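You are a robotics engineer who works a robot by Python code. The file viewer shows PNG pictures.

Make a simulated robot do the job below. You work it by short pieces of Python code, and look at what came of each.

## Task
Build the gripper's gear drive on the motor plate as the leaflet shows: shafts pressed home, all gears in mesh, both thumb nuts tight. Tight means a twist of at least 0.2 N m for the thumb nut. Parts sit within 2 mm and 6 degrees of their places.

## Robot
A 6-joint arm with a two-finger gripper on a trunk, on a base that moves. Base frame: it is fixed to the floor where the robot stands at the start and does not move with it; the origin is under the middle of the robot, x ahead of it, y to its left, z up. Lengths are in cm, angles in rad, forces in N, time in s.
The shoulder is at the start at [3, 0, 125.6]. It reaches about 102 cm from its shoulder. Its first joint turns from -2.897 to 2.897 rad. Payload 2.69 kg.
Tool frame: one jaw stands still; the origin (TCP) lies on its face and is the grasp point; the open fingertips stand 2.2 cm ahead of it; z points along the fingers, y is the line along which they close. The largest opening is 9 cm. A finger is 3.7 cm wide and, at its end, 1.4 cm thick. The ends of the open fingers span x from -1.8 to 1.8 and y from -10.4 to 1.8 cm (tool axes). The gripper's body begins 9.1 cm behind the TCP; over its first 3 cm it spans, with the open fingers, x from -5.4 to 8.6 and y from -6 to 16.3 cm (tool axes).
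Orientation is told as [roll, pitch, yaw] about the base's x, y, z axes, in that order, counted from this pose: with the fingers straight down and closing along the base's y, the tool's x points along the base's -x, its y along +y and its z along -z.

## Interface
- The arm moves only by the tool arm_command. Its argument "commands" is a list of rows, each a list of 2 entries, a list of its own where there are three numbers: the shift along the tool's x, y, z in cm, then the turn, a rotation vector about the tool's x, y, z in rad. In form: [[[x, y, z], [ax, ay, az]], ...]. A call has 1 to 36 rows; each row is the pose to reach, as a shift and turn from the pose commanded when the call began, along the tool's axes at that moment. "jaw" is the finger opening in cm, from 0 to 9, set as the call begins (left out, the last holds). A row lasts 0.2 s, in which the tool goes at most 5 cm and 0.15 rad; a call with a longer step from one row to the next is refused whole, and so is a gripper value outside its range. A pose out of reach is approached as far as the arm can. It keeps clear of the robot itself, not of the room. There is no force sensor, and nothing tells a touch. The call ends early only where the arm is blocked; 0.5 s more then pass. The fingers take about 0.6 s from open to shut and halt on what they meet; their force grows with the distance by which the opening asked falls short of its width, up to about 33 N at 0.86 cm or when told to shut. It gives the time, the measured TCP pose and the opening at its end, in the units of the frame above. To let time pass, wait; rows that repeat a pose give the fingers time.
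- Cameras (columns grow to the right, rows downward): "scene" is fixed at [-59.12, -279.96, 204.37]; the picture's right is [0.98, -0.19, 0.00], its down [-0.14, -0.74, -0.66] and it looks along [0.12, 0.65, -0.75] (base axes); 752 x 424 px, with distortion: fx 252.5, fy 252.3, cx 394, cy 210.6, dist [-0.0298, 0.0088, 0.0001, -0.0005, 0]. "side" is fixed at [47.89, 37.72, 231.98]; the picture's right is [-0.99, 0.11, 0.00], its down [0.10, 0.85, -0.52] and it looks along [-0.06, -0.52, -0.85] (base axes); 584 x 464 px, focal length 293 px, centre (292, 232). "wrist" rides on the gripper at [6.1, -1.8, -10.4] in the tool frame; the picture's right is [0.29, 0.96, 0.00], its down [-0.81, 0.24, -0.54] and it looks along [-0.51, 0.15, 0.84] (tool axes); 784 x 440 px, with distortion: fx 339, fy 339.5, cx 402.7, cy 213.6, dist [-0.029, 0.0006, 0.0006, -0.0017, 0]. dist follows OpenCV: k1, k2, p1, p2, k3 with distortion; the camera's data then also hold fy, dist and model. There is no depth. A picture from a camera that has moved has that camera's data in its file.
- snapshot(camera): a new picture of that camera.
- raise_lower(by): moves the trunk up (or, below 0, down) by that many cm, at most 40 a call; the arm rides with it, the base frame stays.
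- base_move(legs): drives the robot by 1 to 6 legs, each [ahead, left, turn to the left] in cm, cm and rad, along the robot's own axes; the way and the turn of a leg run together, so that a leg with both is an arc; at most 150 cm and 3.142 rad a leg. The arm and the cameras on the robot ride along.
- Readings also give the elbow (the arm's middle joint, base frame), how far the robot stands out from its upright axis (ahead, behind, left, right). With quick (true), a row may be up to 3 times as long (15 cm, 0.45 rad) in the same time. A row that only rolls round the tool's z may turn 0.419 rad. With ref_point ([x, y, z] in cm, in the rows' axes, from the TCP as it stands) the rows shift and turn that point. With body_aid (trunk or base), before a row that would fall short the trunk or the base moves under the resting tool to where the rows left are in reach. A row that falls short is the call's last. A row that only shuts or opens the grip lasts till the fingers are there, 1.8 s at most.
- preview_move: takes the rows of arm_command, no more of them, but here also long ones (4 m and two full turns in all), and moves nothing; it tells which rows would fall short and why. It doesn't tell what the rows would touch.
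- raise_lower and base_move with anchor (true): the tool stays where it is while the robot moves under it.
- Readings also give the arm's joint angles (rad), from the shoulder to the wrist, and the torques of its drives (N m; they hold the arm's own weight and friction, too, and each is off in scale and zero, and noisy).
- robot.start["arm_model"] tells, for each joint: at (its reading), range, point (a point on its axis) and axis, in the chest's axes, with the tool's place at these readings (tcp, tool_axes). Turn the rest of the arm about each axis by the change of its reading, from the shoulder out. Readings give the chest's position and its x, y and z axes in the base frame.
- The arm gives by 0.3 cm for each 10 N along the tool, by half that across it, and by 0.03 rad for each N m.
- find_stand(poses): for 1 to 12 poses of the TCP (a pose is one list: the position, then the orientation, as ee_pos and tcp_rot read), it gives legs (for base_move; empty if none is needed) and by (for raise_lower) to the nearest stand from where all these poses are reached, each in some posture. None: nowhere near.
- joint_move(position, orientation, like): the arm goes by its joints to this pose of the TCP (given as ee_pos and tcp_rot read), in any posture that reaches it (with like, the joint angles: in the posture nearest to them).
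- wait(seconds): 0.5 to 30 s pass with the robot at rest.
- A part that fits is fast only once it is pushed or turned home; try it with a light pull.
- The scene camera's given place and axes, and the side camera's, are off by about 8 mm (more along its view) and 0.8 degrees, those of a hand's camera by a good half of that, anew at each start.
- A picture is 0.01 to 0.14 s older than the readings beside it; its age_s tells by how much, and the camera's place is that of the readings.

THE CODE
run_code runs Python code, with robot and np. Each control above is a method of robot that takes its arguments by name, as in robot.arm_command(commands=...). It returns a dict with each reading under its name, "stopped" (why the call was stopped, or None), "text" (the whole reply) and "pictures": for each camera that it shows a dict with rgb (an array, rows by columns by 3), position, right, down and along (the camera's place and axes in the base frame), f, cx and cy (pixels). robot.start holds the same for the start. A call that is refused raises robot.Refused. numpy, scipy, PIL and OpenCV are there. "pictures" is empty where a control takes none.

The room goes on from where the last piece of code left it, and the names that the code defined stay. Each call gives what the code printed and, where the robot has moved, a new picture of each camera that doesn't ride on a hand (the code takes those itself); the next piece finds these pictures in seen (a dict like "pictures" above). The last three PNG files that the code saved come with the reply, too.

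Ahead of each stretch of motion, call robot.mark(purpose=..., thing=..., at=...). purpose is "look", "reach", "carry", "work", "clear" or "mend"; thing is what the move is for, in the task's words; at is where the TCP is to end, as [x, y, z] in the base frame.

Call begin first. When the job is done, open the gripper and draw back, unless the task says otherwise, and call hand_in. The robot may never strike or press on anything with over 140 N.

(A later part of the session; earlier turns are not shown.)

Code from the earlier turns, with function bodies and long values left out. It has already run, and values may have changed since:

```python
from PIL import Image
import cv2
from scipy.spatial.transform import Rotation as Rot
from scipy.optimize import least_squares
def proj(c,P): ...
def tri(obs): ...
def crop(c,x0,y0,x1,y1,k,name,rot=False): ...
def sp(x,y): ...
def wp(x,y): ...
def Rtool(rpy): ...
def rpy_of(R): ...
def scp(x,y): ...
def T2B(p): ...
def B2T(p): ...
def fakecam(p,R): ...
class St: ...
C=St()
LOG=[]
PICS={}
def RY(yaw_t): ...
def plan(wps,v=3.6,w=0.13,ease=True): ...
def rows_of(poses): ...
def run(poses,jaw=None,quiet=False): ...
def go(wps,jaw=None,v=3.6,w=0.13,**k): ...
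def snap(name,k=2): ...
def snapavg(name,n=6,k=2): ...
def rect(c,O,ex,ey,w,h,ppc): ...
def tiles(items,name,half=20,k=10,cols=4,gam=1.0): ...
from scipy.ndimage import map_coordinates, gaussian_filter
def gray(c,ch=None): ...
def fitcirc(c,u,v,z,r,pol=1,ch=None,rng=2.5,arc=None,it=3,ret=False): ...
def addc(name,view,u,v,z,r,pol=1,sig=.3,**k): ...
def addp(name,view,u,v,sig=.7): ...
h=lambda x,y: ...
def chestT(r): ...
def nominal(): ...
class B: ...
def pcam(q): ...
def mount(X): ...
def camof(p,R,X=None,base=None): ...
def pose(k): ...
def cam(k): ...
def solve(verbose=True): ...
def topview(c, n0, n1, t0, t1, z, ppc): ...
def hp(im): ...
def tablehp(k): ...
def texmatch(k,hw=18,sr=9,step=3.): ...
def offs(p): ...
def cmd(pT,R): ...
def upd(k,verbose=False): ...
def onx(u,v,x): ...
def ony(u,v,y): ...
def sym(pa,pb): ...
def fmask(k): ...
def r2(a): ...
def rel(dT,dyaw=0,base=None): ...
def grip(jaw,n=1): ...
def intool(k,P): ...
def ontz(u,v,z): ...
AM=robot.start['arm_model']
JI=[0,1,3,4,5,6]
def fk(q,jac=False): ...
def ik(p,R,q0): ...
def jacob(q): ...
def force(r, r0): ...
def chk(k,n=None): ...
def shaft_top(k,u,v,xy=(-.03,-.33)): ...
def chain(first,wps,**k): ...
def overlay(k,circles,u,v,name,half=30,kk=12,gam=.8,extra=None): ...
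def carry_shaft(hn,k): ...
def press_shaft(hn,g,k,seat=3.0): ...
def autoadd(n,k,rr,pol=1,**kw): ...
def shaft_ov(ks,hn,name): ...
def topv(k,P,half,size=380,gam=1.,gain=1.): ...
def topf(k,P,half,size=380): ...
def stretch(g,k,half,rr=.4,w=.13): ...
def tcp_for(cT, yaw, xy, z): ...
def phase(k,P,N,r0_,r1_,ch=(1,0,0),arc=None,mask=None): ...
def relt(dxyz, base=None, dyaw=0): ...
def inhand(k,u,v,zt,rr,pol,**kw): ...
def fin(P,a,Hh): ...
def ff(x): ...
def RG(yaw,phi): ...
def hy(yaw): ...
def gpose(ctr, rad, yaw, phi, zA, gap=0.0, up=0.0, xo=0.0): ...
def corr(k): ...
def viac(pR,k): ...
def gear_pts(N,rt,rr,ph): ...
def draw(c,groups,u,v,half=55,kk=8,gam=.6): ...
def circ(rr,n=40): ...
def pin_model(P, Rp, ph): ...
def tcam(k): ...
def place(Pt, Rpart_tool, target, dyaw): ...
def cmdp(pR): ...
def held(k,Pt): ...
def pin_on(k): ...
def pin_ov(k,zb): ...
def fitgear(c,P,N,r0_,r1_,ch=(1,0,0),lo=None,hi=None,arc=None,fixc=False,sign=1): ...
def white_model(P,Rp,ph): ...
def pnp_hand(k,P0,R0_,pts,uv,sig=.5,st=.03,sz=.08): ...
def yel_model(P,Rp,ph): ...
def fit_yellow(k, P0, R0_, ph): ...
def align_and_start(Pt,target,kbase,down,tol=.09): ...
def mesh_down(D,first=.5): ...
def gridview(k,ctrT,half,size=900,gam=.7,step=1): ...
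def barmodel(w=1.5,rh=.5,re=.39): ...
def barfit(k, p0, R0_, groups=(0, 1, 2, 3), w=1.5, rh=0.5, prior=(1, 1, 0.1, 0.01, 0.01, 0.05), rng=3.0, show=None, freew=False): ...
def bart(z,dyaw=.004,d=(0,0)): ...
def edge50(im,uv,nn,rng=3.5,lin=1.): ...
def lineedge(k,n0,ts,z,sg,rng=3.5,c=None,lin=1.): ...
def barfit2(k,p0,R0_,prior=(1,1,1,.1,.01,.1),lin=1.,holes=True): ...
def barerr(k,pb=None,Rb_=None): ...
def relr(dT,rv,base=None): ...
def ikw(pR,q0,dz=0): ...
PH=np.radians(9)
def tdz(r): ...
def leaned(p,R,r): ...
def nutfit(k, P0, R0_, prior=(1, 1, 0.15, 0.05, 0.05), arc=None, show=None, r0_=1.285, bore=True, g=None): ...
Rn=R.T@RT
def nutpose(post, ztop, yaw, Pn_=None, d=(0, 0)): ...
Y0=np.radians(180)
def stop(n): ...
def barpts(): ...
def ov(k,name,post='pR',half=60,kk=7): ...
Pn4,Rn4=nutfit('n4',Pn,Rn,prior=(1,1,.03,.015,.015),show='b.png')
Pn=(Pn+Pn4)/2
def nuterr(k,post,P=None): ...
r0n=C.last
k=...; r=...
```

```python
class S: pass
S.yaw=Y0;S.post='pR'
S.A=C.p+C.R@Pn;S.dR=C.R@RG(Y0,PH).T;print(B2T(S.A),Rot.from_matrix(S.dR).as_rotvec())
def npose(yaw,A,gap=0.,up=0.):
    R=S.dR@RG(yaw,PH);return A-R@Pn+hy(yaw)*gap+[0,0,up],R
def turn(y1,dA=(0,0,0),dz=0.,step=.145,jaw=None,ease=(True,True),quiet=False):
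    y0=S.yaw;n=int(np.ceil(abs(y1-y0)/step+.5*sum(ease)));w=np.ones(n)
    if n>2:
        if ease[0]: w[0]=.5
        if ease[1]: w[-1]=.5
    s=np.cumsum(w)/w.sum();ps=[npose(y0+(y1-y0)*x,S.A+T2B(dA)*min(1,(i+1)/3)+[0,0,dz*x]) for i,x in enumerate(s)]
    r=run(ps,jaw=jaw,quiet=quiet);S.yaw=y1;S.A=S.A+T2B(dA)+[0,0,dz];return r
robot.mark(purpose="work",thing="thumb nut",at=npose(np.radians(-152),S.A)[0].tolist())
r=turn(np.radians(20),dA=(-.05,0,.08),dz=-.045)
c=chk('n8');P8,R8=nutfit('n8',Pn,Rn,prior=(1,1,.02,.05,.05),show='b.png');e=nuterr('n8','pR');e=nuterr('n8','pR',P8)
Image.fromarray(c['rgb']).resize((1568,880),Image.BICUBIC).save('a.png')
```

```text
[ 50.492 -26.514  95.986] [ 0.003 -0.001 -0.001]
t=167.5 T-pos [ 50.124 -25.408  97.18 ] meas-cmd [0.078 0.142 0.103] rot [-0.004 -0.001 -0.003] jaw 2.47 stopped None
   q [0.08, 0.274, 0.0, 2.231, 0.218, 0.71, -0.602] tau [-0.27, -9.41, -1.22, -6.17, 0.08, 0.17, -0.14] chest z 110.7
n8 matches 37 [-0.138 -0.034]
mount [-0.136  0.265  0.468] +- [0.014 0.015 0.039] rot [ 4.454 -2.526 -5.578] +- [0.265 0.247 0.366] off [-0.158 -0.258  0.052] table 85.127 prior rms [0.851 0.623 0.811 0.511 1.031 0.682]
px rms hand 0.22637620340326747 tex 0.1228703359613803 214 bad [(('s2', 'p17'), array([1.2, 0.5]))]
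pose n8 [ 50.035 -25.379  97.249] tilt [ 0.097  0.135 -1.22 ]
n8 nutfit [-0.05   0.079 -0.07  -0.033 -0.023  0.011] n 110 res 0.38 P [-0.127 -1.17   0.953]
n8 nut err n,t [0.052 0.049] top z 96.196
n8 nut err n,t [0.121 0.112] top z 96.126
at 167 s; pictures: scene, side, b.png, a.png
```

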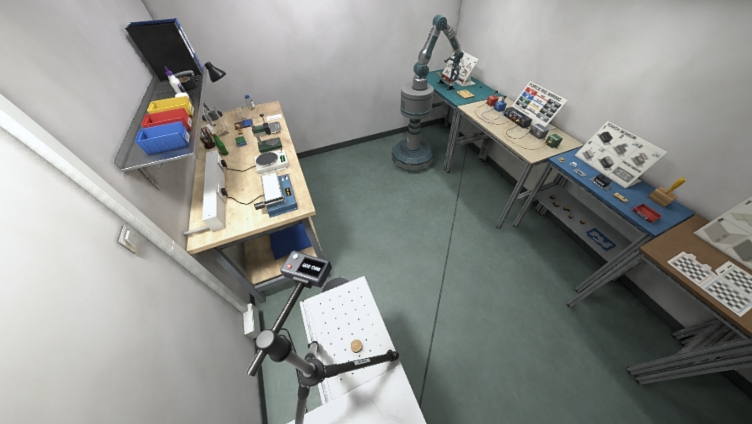

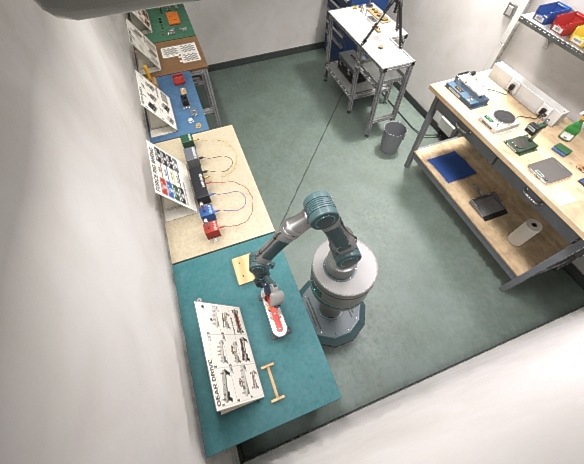

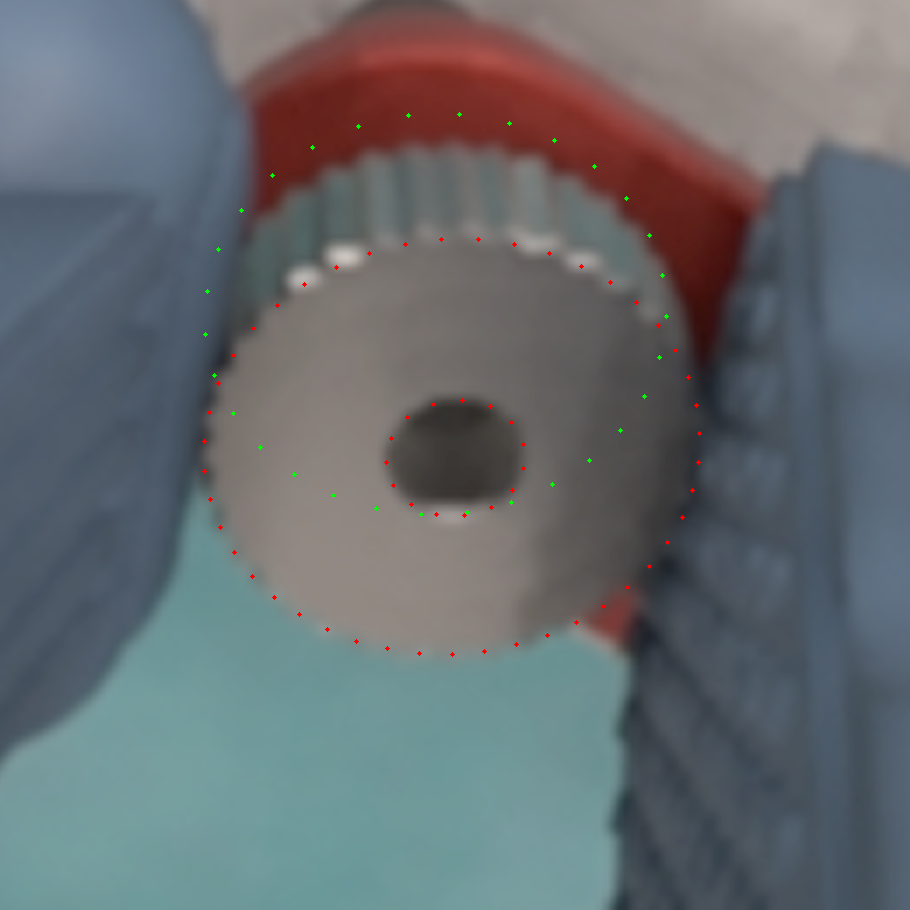

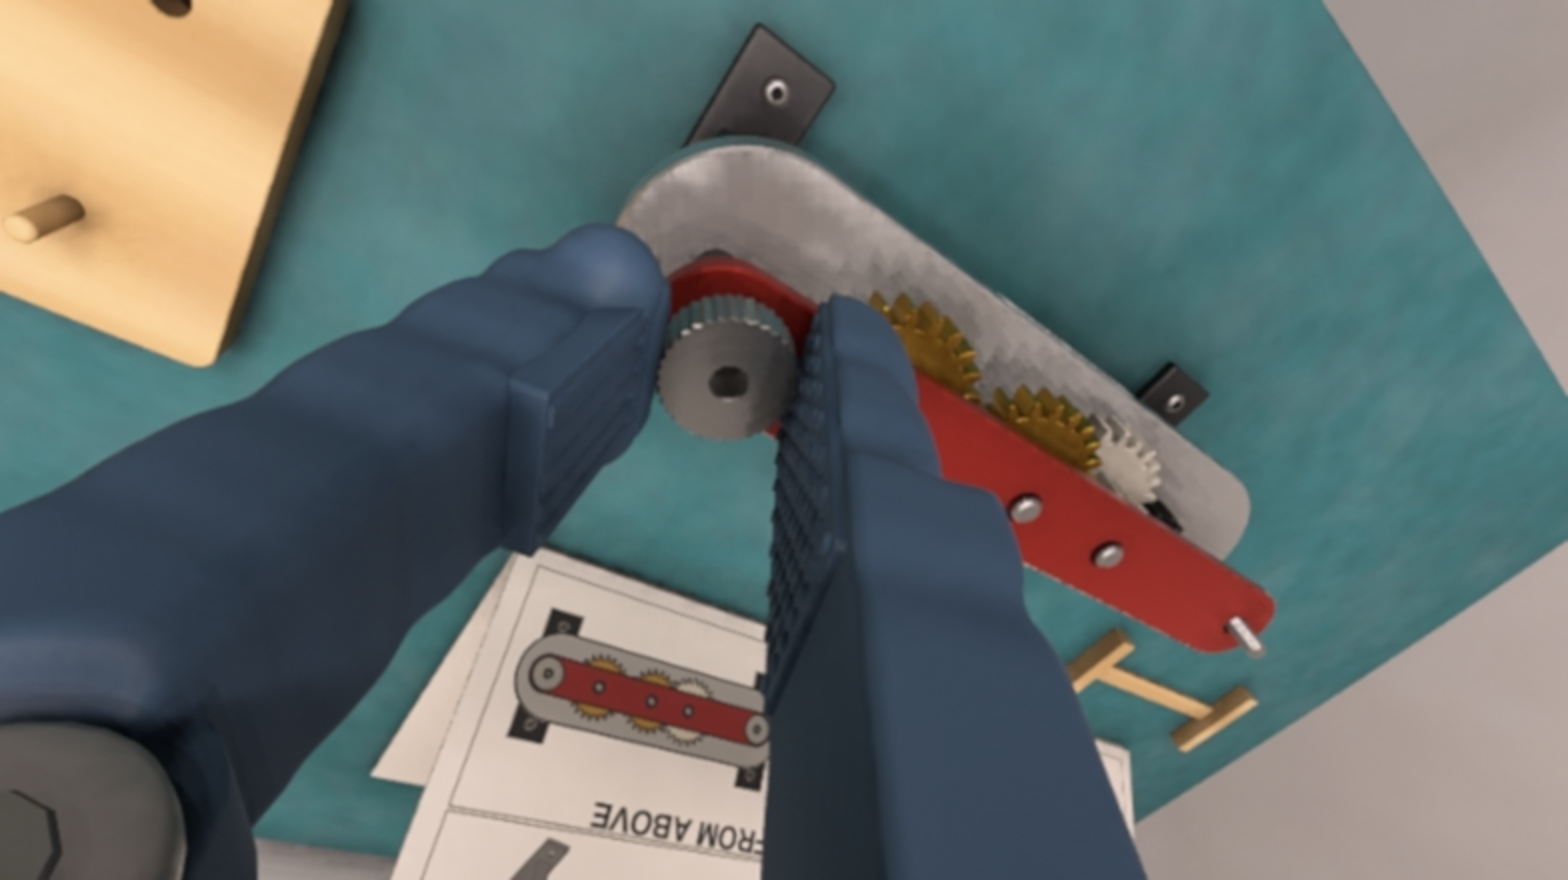

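```python
for i in range(6):
    s=robot.snapshot(camera='side');print(s.get('time_s'),s.get('joint torques'),s.get('gripper_width'))
print(s.keys())
L=[(np.array(r['joint angles']),np.array(r['joint torques'])) for p,R,r in LOG]
t7=np.array([t[6] for q,t in L]);print(len(L),t7.mean(),t7.std());print(np.round(t7,2))
```

```text
None None None
None None None
None None None
None None None
None None None
None None None
dict_keys(['stopped', 'text', 'taken', 'pictures'])
102 -0.07813725490196079 0.0439413689612639
[-0.08 -0.09 -0.05 -0.03 -0.12 -0.08 -0.03 -0.08 -0.12 -0.08 -0.1  -0.05 -0.07 -0.17  0.   -0.06 -0.03 -0.04 -0.09 -0.06 -0.09 -0.06 -0.08  0.   -0.09 -0.11 -0.05 -0.05 -0.1  -0.02 -0.05 -0.07 -0.12
 -0.06 -0.13 -0.11 -0.03 -0.1  -0.03 -0.12 -0.09 -0.1  -0.06 -0.07 -0.06 -0.02 -0.1  -0.11 -0.02 -0.16 -0.1  -0.12 -0.04 -0.1  -0.14 -0.14 -0.16 -0.14 -0.07 -0.13 -0.06 -0.03  0.03 -0.12  0.07 -0.14
 -0.05 -0.06 -0.11 -0.04 -0.1  -0.09 -0.04 -0.1  -0.09 -0.08 -0.15 -0.12 -0.14 -0.02 -0.11 -0.1  -0.05 -0.09 -0.09 -0.1  -0.01 -0.07 -0.15 -0.07 -0.08 -0.02 -0.01 -0.09 -0.14 -0.06 -0.02 -0.09 -0.12
 -0.03 -0.06 -0.14]
at 167 s; pictures: none, as the robot has not moved
```

```python
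def frames(q):
    # joint axes, points and link rotations in the chest frame
    R=np.eye(3);t=np.zeros(3);out=[]
    for j in JI:
        a=np.array(AM['axis'][j],float);a/=np.linalg.norm(a);o=np.array(AM['point'][j],float)
        aw=R@a;ow=R@o+t;Q=Rot.from_rotvec(a*(q[j]-AM['at'][j])).as_matrix();t=R@(o-Q@o)+t;R=R@Q;out.append((aw,ow,R.copy()))
    return out
def greg(q):
    F=frames(q);A=np.zeros((6,6*4+6));g=np.array([0,0,9.81])
    for i in range(6):
        a,o,_=F[i];v=np.cross(g,a)
        for k in range(i,6):
            A[i,4*k]=v@(F[k][1]-o)/100;A[i,4*k+1:4*k+4]=v@F[k][2]/100*10
        A[i,24+i]=1
    return A
Q=np.array([q for q,t in L]);TT=np.array([t[JI] for q,t in L]);AA=np.array([greg(q) for q in Q])
sg=np.array([.4,.4,.3,.08,.08,.045]);use=np.ones(len(Q),bool);use[-4:]=False
def fg(x): return np.r_[(((AA@x[:30])*(1+x[30:])-TT)/sg)[use].ravel(),x[:24]/2,x[24:30]/np.array([1,1,1,.3,.3,.2]),x[30:]/.05]
so=least_squares(fg,np.zeros(36),loss='cauchy');GX=so.x
E=(AA@GX[:30])*(1+GX[30:])-TT;print('mad',np.median(abs(E),0)*1.48);print(GX[20:])
def ext(r):
    q=np.array(r['joint angles']);dt=np.array(r['joint torques'])[JI]-(greg(q)@GX[:30])*(1+GX[30:])
    J=jacob(q);Jn=J[:3]/100+np.cross(J[3:].T,(fk(q)[1]@Pn)/100).T
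    A=np.c_[Jn.T,J[5]];w=1/sg;x=np.linalg.lstsq(np.vstack([A*w[:,None],np.diag([.05,.05,.05,1.])]),np.r_[-dt*w,np.zeros(4)],rcond=None)[0]
    return B2T(chestT(r)[1]@x[:3]),x[3],dt
for p,R,r in LOG[-12:]:
    F,tz,dt=ext(r);print(r['time_s'],'F',F,'twist %.2f'%tz,dt)
```

```text
mad [0.508 0.476 0.31  0.06  0.145 0.044]
[ 1.261  0.006  0.048 -0.649 -0.021  0.706 -0.681 -0.01  -0.017 -0.08   0.    -0.015  0.115 -0.002  0.001  0.   ]
145.0 F [-0.017 -0.566  0.839] twist -0.00 [-0.343  0.291 -0.035 -0.004 -0.039  0.   ]
147.1 F [0.344 0.408 0.159] twist 0.03 [-0.2    0.318  0.096 -0.06   0.136  0.06 ]
150.6 F [ 0.147  0.285 -0.14 ] twist 0.06 [ 0.047 -0.239  0.172 -0.067  0.016  0.071]
154.3 F [-0.153 -0.064 -0.055] twist -0.01 [-0.025  0.025 -0.185  0.02  -0.024 -0.009]
155.3 F [ 0.111 -0.122 -0.274] twist -0.04 [ 0.415  0.189 -0.432  0.06   0.069 -0.06 ]
159.1 F [-0.267  0.054  0.596] twist 0.03 [ 0.205  0.312 -0.082  0.033 -0.051  0.021]
160.1 F [-0.422  0.056  1.122] twist 0.03 [-0.586  0.602 -0.05  -0.032 -0.074  0.061]
161.0 F [-1.754 -0.184  0.963] twist -0.02 [ 0.204  0.144 -0.71   0.013 -0.441 -0.009]
161.6 F [-1.072 -0.931  0.89 ] twist -0.07 [-0.896  0.533 -0.611  0.031 -0.291 -0.039]
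162.3 F [-4.446 -0.538  2.145] twist -0.03 [-0.646 -0.325 -1.319 -0.09  -1.169  0.05 ]
162.9 F [-4.68  -1.257  7.479] twist -0.01 [ 0.054  2.149 -0.575  0.22  -1.265  0.021]
167.5 F [ 0.058 -0.178  2.691] twist -0.06 [-0.275  0.655  1.033 -0.065 -0.047 -0.06 ]
at 167 s; pictures: none, as the robot has not moved
```

```python
r=turn(np.radians(-152),dz=-.085)
F,tz,dt=ext(r);print('F',F,'twist',tz,dt)
c=chk('n9');P9,R9=nutfit('n9',Pn,Rn,prior=(1,1,.02,.05,.05),show='b.png');e=nuterr('n9','pR')
Image.fromarray(c['rgb']).resize((1568,880),Image.BICUBIC).save('a.png')
```

```text
t=172.2 T-pos [ 50.889 -27.449  97.26 ] meas-cmd [-0.076 -0.03   0.271] rot [0.    0.    0.002] jaw 2.47 stopped None
   q [-0.042, 0.234, 0.0, 2.297, -0.265, 0.555, 2.911] tau [-1.49, -8.56, -1.39, -7.72, 0.16, -0.96, -0.03] chest z 110.7
F [-3.033 -2.639  4.241] twist -0.018621926087286904 [-1.496  1.013 -0.339  0.253 -0.887  0.051]
n9 matches 26 [-0.104  0.15 ]
mount [-0.14   0.264  0.467] +- [0.013 0.014 0.039] rot [ 4.481 -2.535 -5.601] +- [0.26  0.243 0.365] off [-0.158 -0.258  0.052] table 85.129 prior rms [0.855 0.621 0.824 0.51  1.024 0.679]
px rms hand 0.22650757196423782 tex 0.12420311649223947 216 bad [(('s2', 'p17'), array([1.2, 0.5]))]
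pose n9 [ 50.88  -27.325  97.188] tilt [-0.162  0.095  2.057]
n9 nutfit [-0.072  0.137 -0.176  0.018 -0.011  0.02 ] n 120 res 0.2 P [-0.187 -1.175  1.06 ]
n9 nut err n,t [-0.026 -0.032] top z 96.135
at 172 s; pictures: scene, side, b.png, a.png
```

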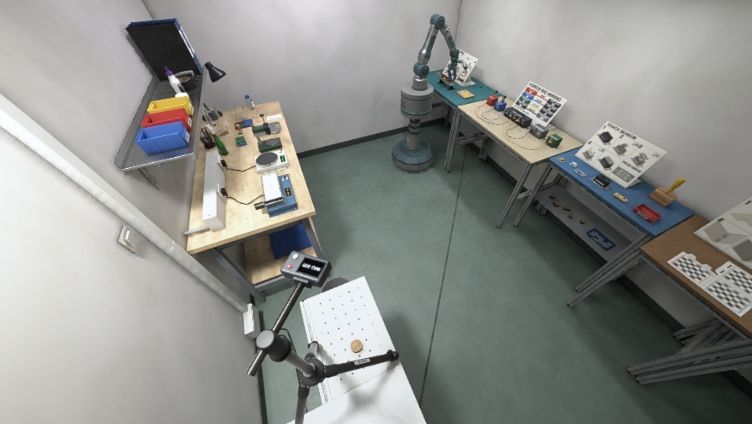

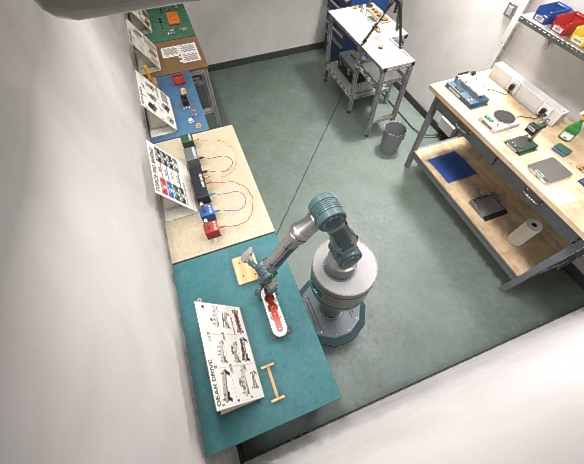

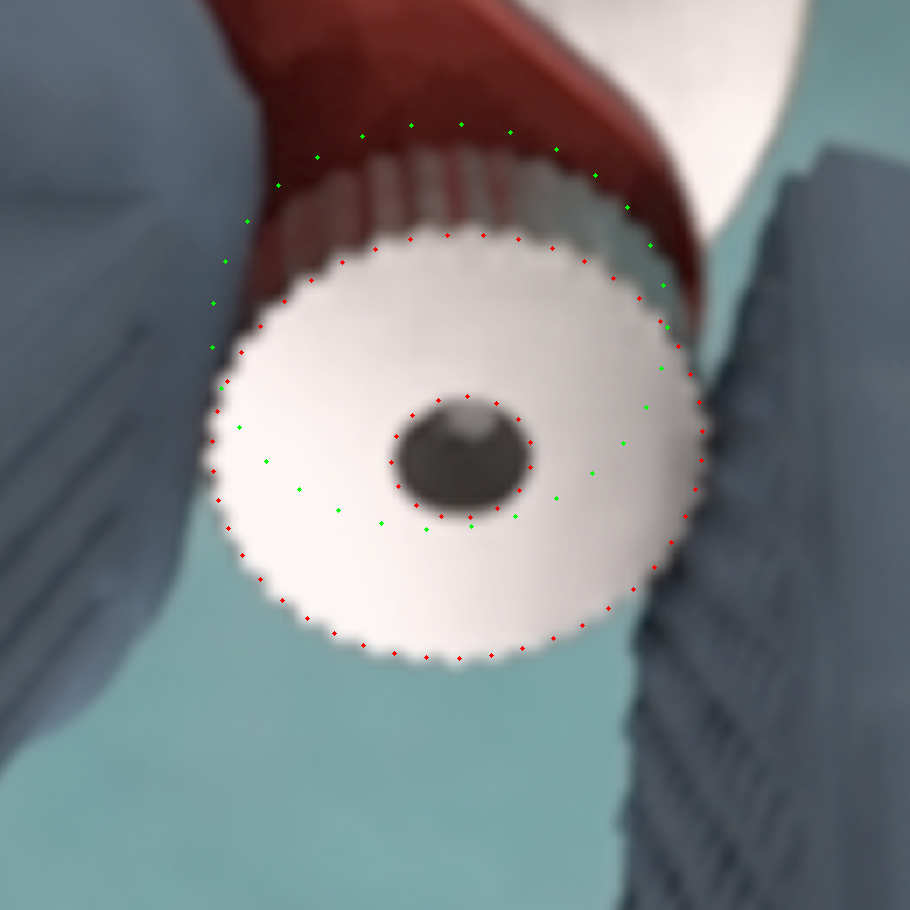

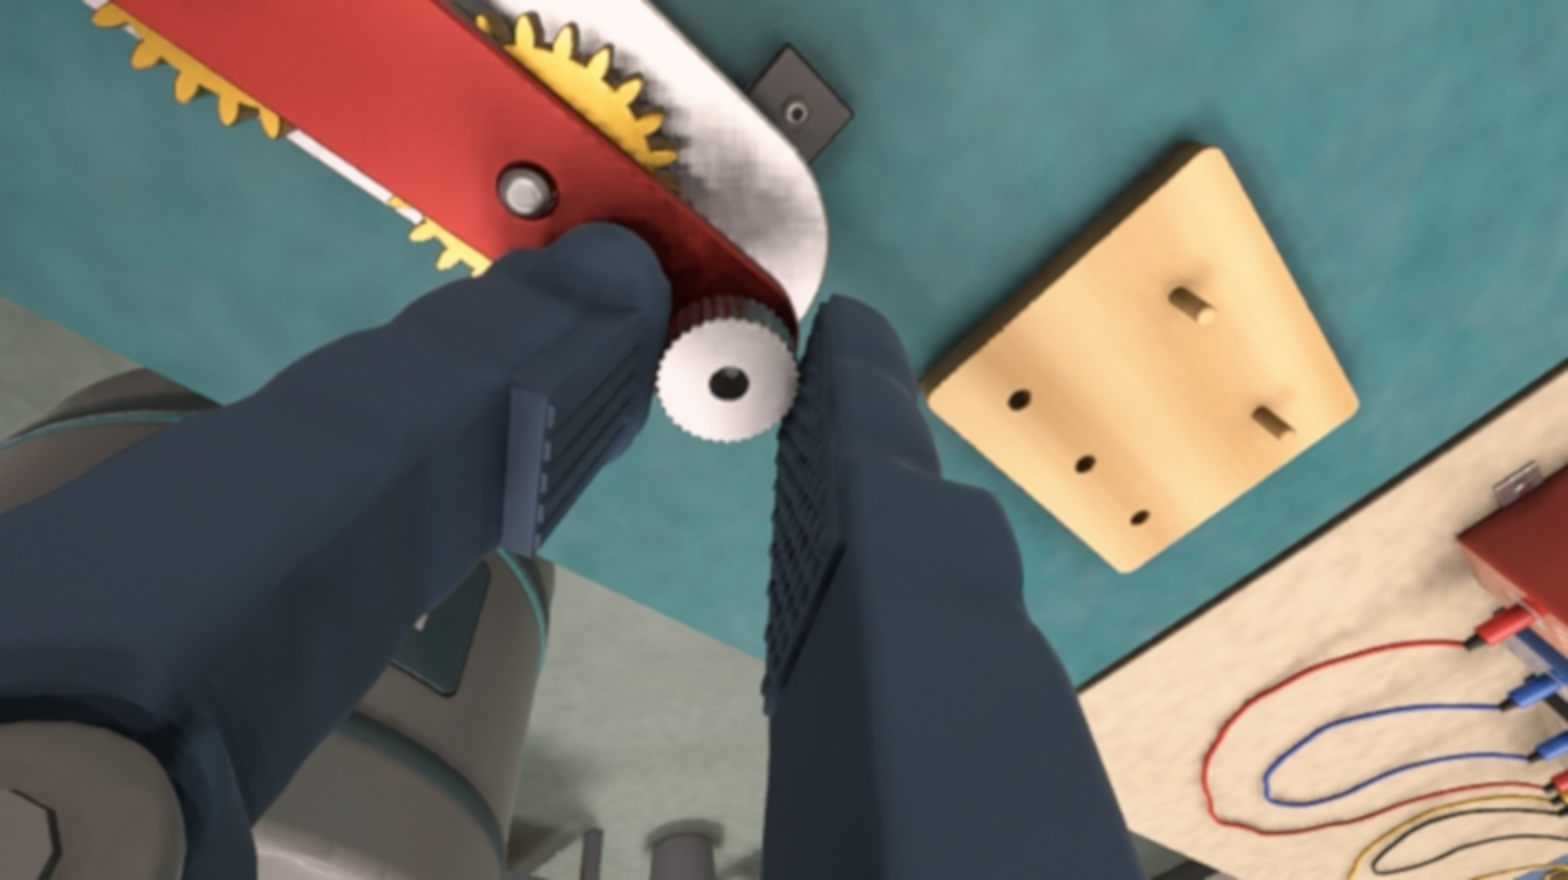

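```python
def runq(poses,jaw=None):
    kw={} if jaw is None else {'jaw':float(jaw)}
    r=robot.arm_command(commands=rows_of(poses),quick=True,**kw)
    C.p,C.R=poses[-1];C.last=r;LOG.append((C.p.copy(),C.R.copy(),r));pm=np.array(r['ee_pos'])
    print('t=%.1f'%r['time_s'],'meas-cmd',B2T(pm-C.p),'jaw',r['gripper_width'],'stopped',r['stopped'],'q7',r['joint angles'][6])
    if r['stopped']: print(r['text'])
    return r
def windback(y1,dA,step=.23,gap=.45):
    y0=S.yaw;A=S.A+T2B(dA)
    ps=[npose(y0,S.A+T2B(dA)*.5),npose(y0,A,gap=.15),npose(y0,A,gap=.38,up=.1)]
    n=int(np.ceil(abs(y1-y0)/step+1.6));w=np.ones(n);w[0]=w[-1]=.4;w[1]=w[-2]=.8;s=np.cumsum(w)/w.sum()
    ps+=[npose(y0+(y1-y0)*x,A,gap=gap,up=.15) for x in s]+[npose(y1,A,gap=.2,up=.05),npose(y1,A,gap=.08)]
    r=runq(ps,jaw=3.6);S.yaw=y1;S.A=A;return r
robot.mark(purpose="work",thing="thumb nut",at=npose(Y0,S.A)[0].tolist())
r=windback(Y0,(0,0,.15))
F,tz,dt=ext(r);print('F',F,'twist',tz)
c=snapavg('n10',k=0);upd('n10');P10,R10=nutfit('n10',Pn,Rn,prior=(1,1,.3,.02,.02),show='b.png');e=nuterr('n10','pR');nuterr('n10','pR',P10)
```

```text
t=179.2 meas-cmd [-0.143  0.079  0.112] jaw 3.53 stopped None q7 -2.885
F [-0.284 -1.164 -0.153] twist 0.018350620347398462
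n10 matches 27 [-0.092  0.063]
mount [-0.14   0.266  0.467] +- [0.013 0.014 0.039] rot [ 4.463 -2.543 -5.613] +- [0.257 0.242 0.364] off [-0.157 -0.257  0.049] table 85.129 prior rms [0.853 0.619 0.827 0.511 1.024 0.675]
px rms hand 0.22650863842131613 tex 0.1239644222007712 216 bad [(('s2', 'p17'), array([1.2, 0.5]))]
pose n10 [ 50.398 -27.522  97.212] tilt [-0.124  0.124  1.566]
n10 nutfit [ 0.002  0.134 -0.094  0.017 -0.025  0.018] n 114 res 0.28 P [-0.172 -1.234  0.967]
n10 nut err n,t [-0.02  -0.091] top z 96.158
n10 nut err n,t [-0.152 -0.065] top z 96.063
at 179 s; pictures: scene, side, b.png
```

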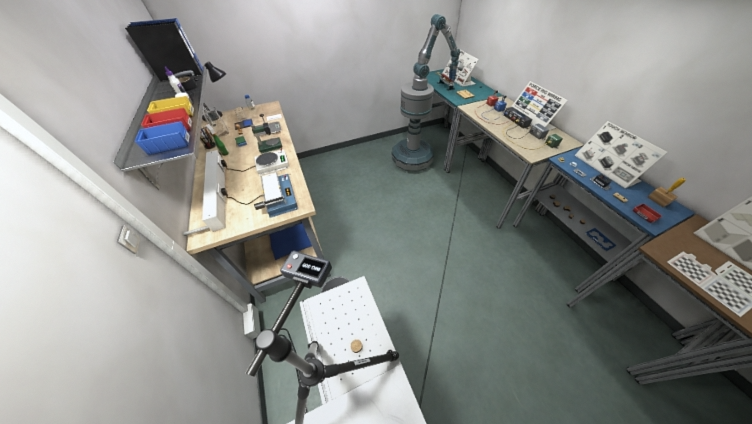

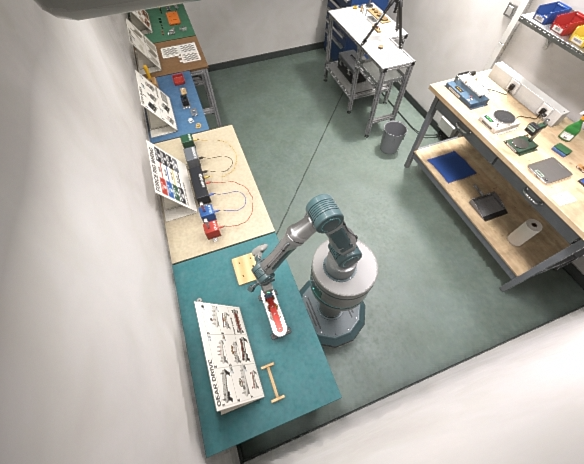

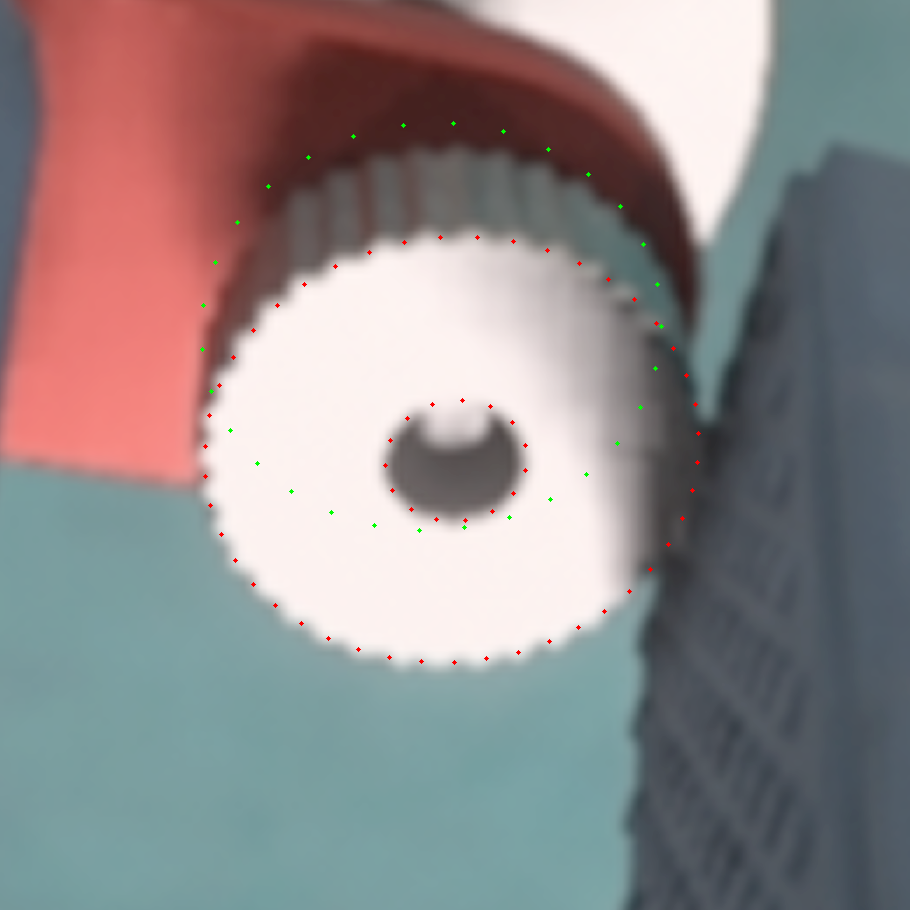

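```python
def status(k=None,show=None):
    F,tz,dt=ext(C.last);print('   F',F,'twist %.2f'%tz,'j7 %.2f'%dt[5])
    if k:
        c=chk(k);P,R=nutfit(k,Pn,Rn,prior=(1,1,.005,.02,.02),show=show);nuterr(k,S.post)
    return dt[5]
r=run([npose(Y0,S.A),npose(Y0,S.A)],jaw=2.22)
r=turn(np.radians(20),dz=-.065);tw=status()
if tw<.12:
    r=turn(np.radians(-152),dz=-.07);tw=status()
status('n11','b.png')
Image.fromarray(PICS['n11']['rgb']).resize((1568,880),Image.BICUBIC).save('a.png')
```

```text
t=180.2 T-pos [ 50.397 -27.441  97.03 ] meas-cmd [-0.083  0.118 -0.108] rot [-0.003  0.004 -0.   ] jaw 2.48 stopped None
   q [-0.051, 0.26, 0.0, 2.258, -0.265, 0.649, -2.882] tau [-0.76, -9.44, -1.29, -7.44, 0.01, -0.07, -0.08] chest z 110.7
t=184.9 T-pos [ 49.979 -25.372  97.13 ] meas-cmd [-0.068  0.178  0.053] rot [-0.005  0.001  0.002] jaw 2.48 stopped None
   q [0.079, 0.274, 0.0, 2.234, 0.216, 0.709, -0.606] tau [-0.57, -9.71, -1.65, -6.79, 0.05, 0.59, -0.04] chest z 110.7
   F [ 1.409 -0.058 -0.331] twist 0.00 j7 0.04
t=189.7 T-pos [ 50.857 -27.246  97.09 ] meas-cmd [-0.108  0.173  0.086] rot [ 0.    -0.004 -0.005] jaw 2.48 stopped None
   q [-0.044, 0.234, 0.0, 2.3, -0.274, 0.548, 2.925] tau [-0.2, -8.1, -1.47, -6.42, 0.13, 0.41, -0.05] chest z 110.7
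   F [ 1.889 -0.635  1.728] twist 0.06 j7 0.03
   F [ 1.889 -0.635  1.728] twist 0.06 j7 0.03
n11 matches 26 [-0.164  0.298]
mount [-0.139  0.268  0.469] +- [0.012 0.013 0.039] rot [ 4.516 -2.534 -5.597] +- [0.254 0.239 0.362] off [-0.158 -0.257  0.049] table 85.128 prior rms [0.849 0.625 0.826 0.512 1.019 0.672]
px rms hand 0.22622472612881653 tex 0.1234778335970077 218 bad [(('s2', 'p17'), array([1.2, 0.5]))]
pose n11 [ 50.909 -27.312  97.088] tilt [-0.168  0.093  2.05 ]
n11 nutfit [-0.032  0.115 -0.008 -0.005 -0.021  0.02 ] n 120 res 0.28 P [-0.159 -1.185  0.888]
n11 nut err n,t [ 0.017 -0.016] top z 96.031
at 190 s; pictures: scene, side, b.png, a.png
```

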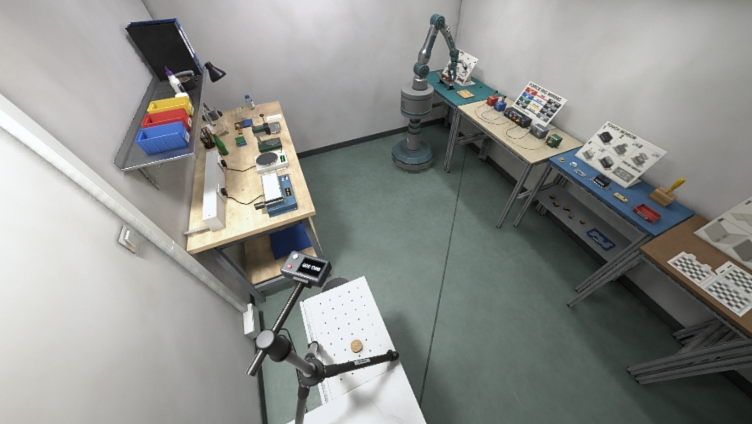

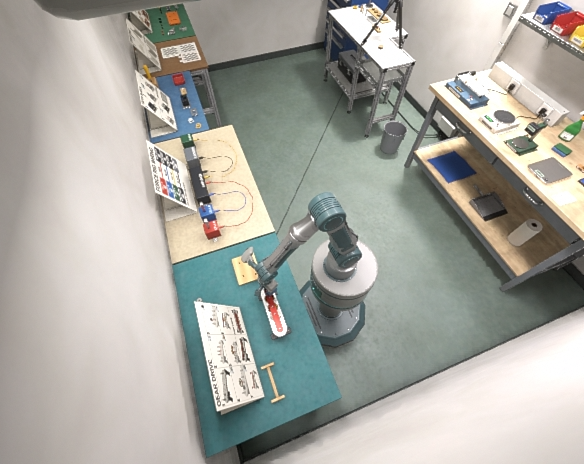

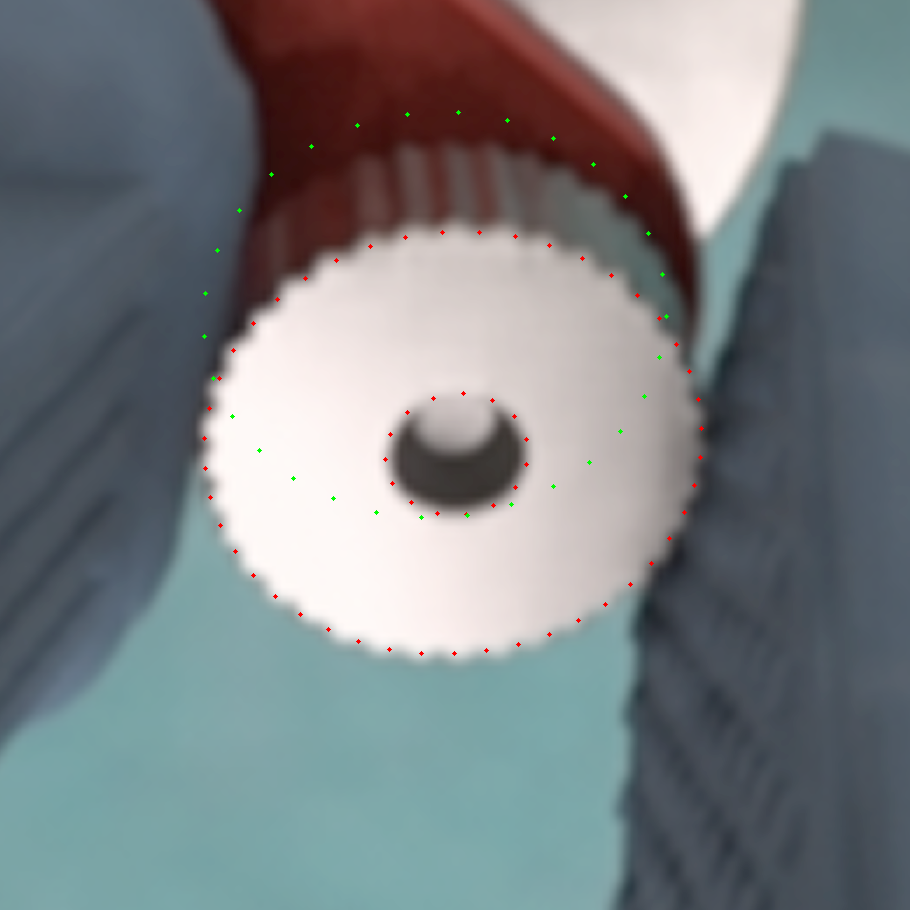

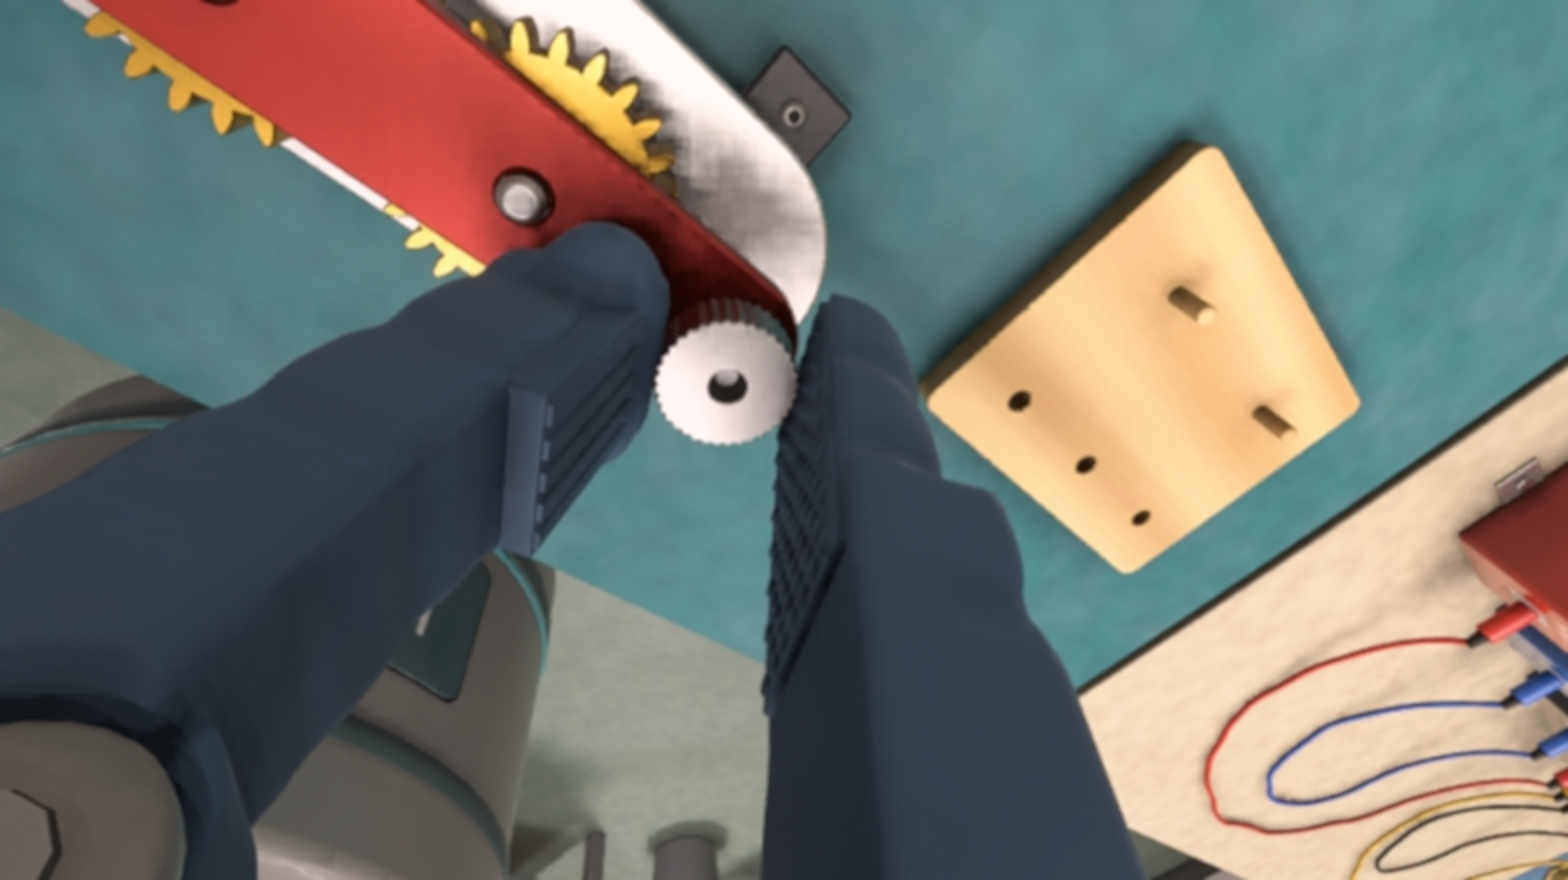

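```python
r=windback(Y0,(0,0,.04))
r=run([npose(Y0,S.A),npose(Y0,S.A)],jaw=2.22)
for y in (75,-30,-135):
    r=turn(np.radians(y),dz=-.03);tw=status()
    if tw>.12: break
status('n12','b.png')
Image.fromarray(PICS['n12']['rgb']).resize((1568,880),Image.BICUBIC).save('a.png')
```

```text
t=196.8 meas-cmd [-0.194  0.04   0.077] jaw 3.61 stopped None q7 -2.885
t=197.7 T-pos [ 50.266 -27.554  97.11 ] meas-cmd [-0.214  0.006  0.067] rot [-0.002  0.002  0.002] jaw 2.52 stopped None
   q [-0.049, 0.26, 0.0, 2.26, -0.265, 0.642, -2.883] tau [-0.09, -9.68, -1.09, -7.1, -0.08, -0.05, -0.1] chest z 110.7
t=200.9 T-pos [ 49.31  -26.165  97.12 ] meas-cmd [-0.113  0.12   0.106] rot [-0.002 -0.003 -0.002] jaw 2.52 stopped None
   q [0.035, 0.304, 0.0, 2.19, 0.051, 0.794, -1.384] tau [-0.22, -10.06, -1.42, -7.49, 0.02, 0.41, -0.09] chest z 110.7
   F [-0.062 -0.001 -0.251] twist -0.02 j7 -0.01
t=204.2 T-pos [ 50.945 -25.506  97.17 ] meas-cmd [0.017 0.087 0.182] rot [-0.002  0.002 -0.007] jaw 2.52 stopped None
   q [0.08, 0.239, 0.0, 2.297, 0.274, 0.555, 0.216] tau [0.88, -8.27, -1.23, -7.2, -0.06, -0.35, -0.18] chest z 110.7
   F [-1.013  1.242  3.456] twist -0.07 j7 -0.10
t=207.3 T-pos [ 51.077 -27.063  96.94 ] meas-cmd [-0.129  0.163 -0.014] rot [-0.    -0.002 -0.005] jaw 2.52 stopped None
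   q [-0.03, 0.225, 0.0, 2.318, -0.234, 0.497, 2.588] tau [0.56, -9.49, -1.48, -5.7, -0.03, 0.63, -0.12] chest z 110.7
   F [ 3.461  0.497 -0.945] twist 0.01 j7 -0.04
   F [ 3.461  0.497 -0.945] twist 0.01 j7 -0.04
n12 matches 47 [-0.071  0.178]
mount [-0.139  0.272  0.468] +- [0.012 0.013 0.039] rot [ 4.435 -2.524 -5.623] +- [0.247 0.235 0.36 ] off [-0.158 -0.257  0.049] table 85.128 prior rms [0.849 0.624 0.822 0.514 1.014 0.668]
px rms hand 0.22622882857511173 tex 0.12318530202327338 220 bad [(('s2', 'p17'), array([1.2, 0.5]))]
pose n12 [ 51.176 -27.119  97.001] tilt [-0.187  0.072  2.343]
n12 nutfit [-0.026  0.109 -0.005  0.009 -0.011  0.021] n 119 res 0.38 P [-0.152 -1.188  0.885]
n12 nut err n,t [ 0.046 -0.011] top z 95.947
at 207 s; pictures: scene, side, b.png, a.png
```

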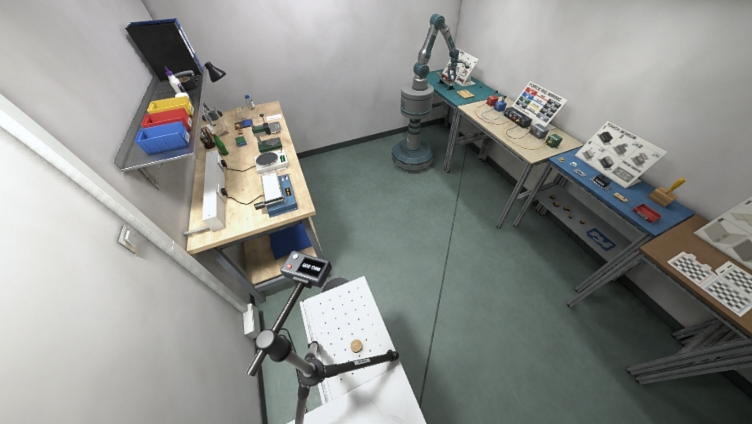

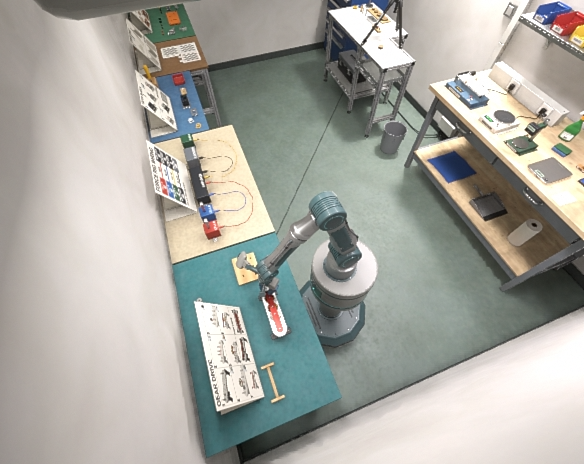

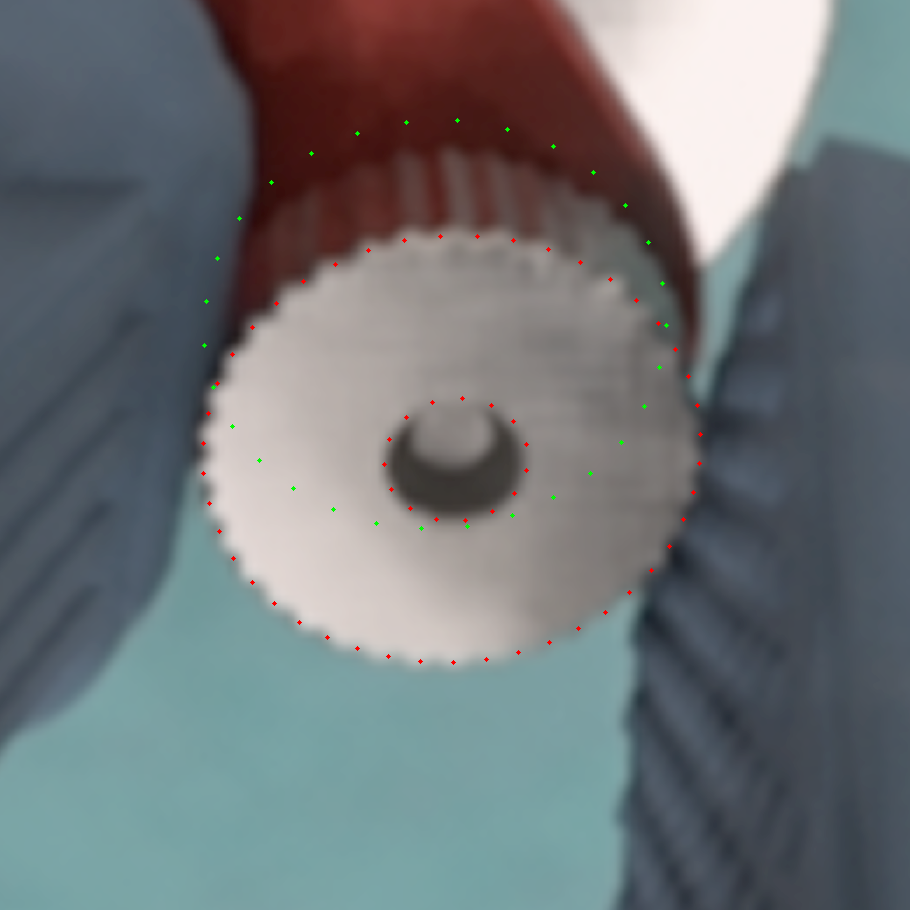

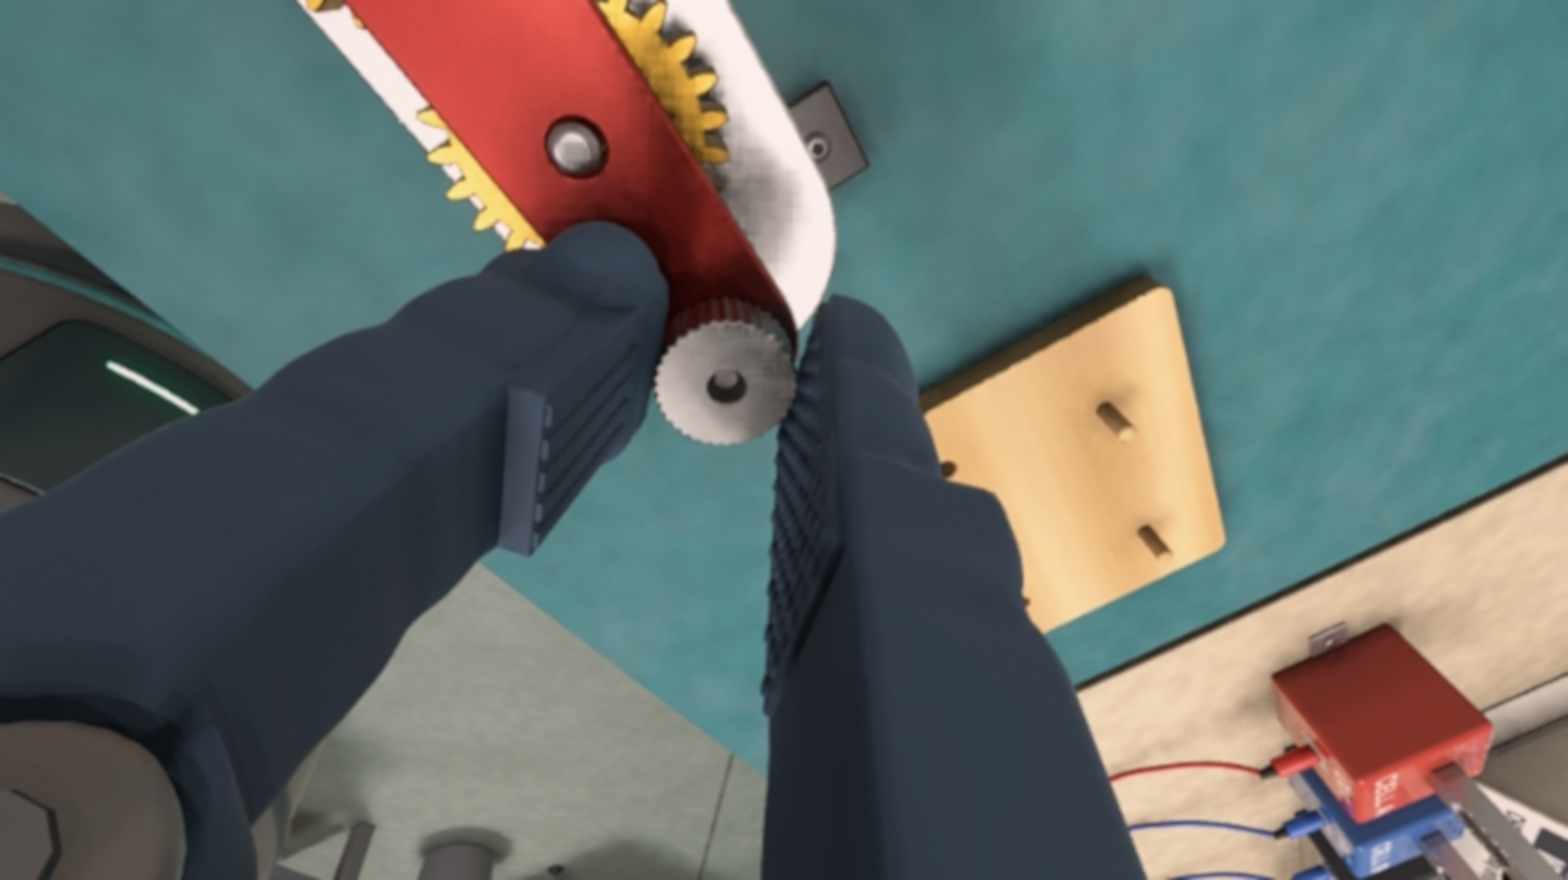

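```python
def knurl(k,P=None,R=None,N=None,quiet=False):
    if P is None:
        import io,contextlib
        with contextlib.redirect_stdout(io.StringIO()): P,R=nutfit(k,Pn,Rn,prior=(1,1,.2,.02,.02))
    c=tcam(k);a=np.arange(720)*2*np.pi/720;U=np.c_[np.cos(a),np.sin(a),0*a]@R.T;im=PICS[k]['f32'].mean(2)
    f=lambda rr:(lambda uv:map_coordinates(im,[uv[:,1],uv[:,0]],order=3))(proj(c,P+U*rr))
    ins,out=f(1.17),f(1.42);g=np.mean([f(rr) for rr in (1.26,1.29,1.32)],0)
    from scipy.ndimage import gaussian_filter1d as g1
    ct=g1(ins-out,12,mode='wrap');s=(g-g1(g,12,mode='wrap'))*ct/(ct**2+400)
    Z=np.fft.fft(s);N=N or 25+int(abs(Z[25:60]).argmax());z=np.conj(Z[N]);ph=np.degrees(np.angle(z))/N
    parts=[np.degrees(np.angle((s*np.exp(1j*N*a))[i*180:(i+1)*180].sum()))/N for i in range(4)]
    if not quiet: print(k,'N',N,'phase %.2f'%ph,'amp %.3f'%(abs(z)/720),np.round(parts,1))
    return ph
for k in ['n2','n3','n4','n5','n6','n7c','n8','n9','n10','n11','n12']: knurl(k)
def bore(k):
    import io,contextlib
    with contextlib.redirect_stdout(io.StringIO()): P,R=nutfit(k,Pn,Rn,prior=(1,1,.005,.005,.005))
    c=tcam(k);s=(np.arange(300)-150)/150*.6;X,Y=np.meshgrid(s,s);Q=P+X[...,None]*(R@R.T@np.array([0,1,0]))*0
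    ex=np.array([-1.,0,0]);ez=R[:,2];ex=ex-ez*(ex@ez);ex/=np.linalg.norm(ex);ey=np.cross(ez,ex)
    Q=P+Y[...,None]*ex+X[...,None]*ey;uv=proj(c,Q.reshape(-1,3)).reshape(300,300,2).astype(np.float32)
    im=cv2.remap(PICS[k]['f32'],uv[...,0],uv[...,1],cv2.INTER_CUBIC);im=np.ascontiguousarray(np.clip(255*(np.clip(im,0,255)/255)**.7,0,255).astype(np.uint8))
    for y in range(0,300,25): cv2.line(im,(0,y),(12,y),(255,0,0),1)
    cv2.line(im,(0,150),(300,150),(0,255,0),1);cv2.putText(im,k,(20,14),0,.5,(255,0,0),1);return im
Image.fromarray(np.hstack([bore(k) for k in ['n7c','n8','n9','n10','n11','n12']])).save('a.png')
```

```text
n2 N 36 phase 0.77 amp 0.067 [1.4 0.5 1.3 0.4]
n3 N 36 phase 1.28 amp 0.048 [1.1 0.5 2.  1.9]
n4 N 36 phase 0.84 amp 0.043 [0.7 0.2 3.7 0.9]
n5 N 36 phase 0.84 amp 0.044 [0.8 0.2 3.7 0.8]
n6 N 36 phase 0.55 amp 0.048 [ 0.4 -0.1  2.5  0.6]
n7c N 36 phase 0.50 amp 0.046 [ 0.3 -0.1  2.3  0.4]
n8 N 32 phase 1.11 amp 0.047 [-1.6  2.9  0.2  1.6]
n9 N 36 phase 0.69 amp 0.064 [1.  0.8 0.2 0.7]
n10 N 36 phase -0.94 amp 0.053 [-1.5 -1.7  1.  -1.1]
n11 N 36 phase 2.76 amp 0.062 [3.3 2.8 2.2 2.7]
n12 N 36 phase 2.86 amp 0.060 [3.4 2.4 2.3 2.9]
at 207 s; pictures: a.png
```

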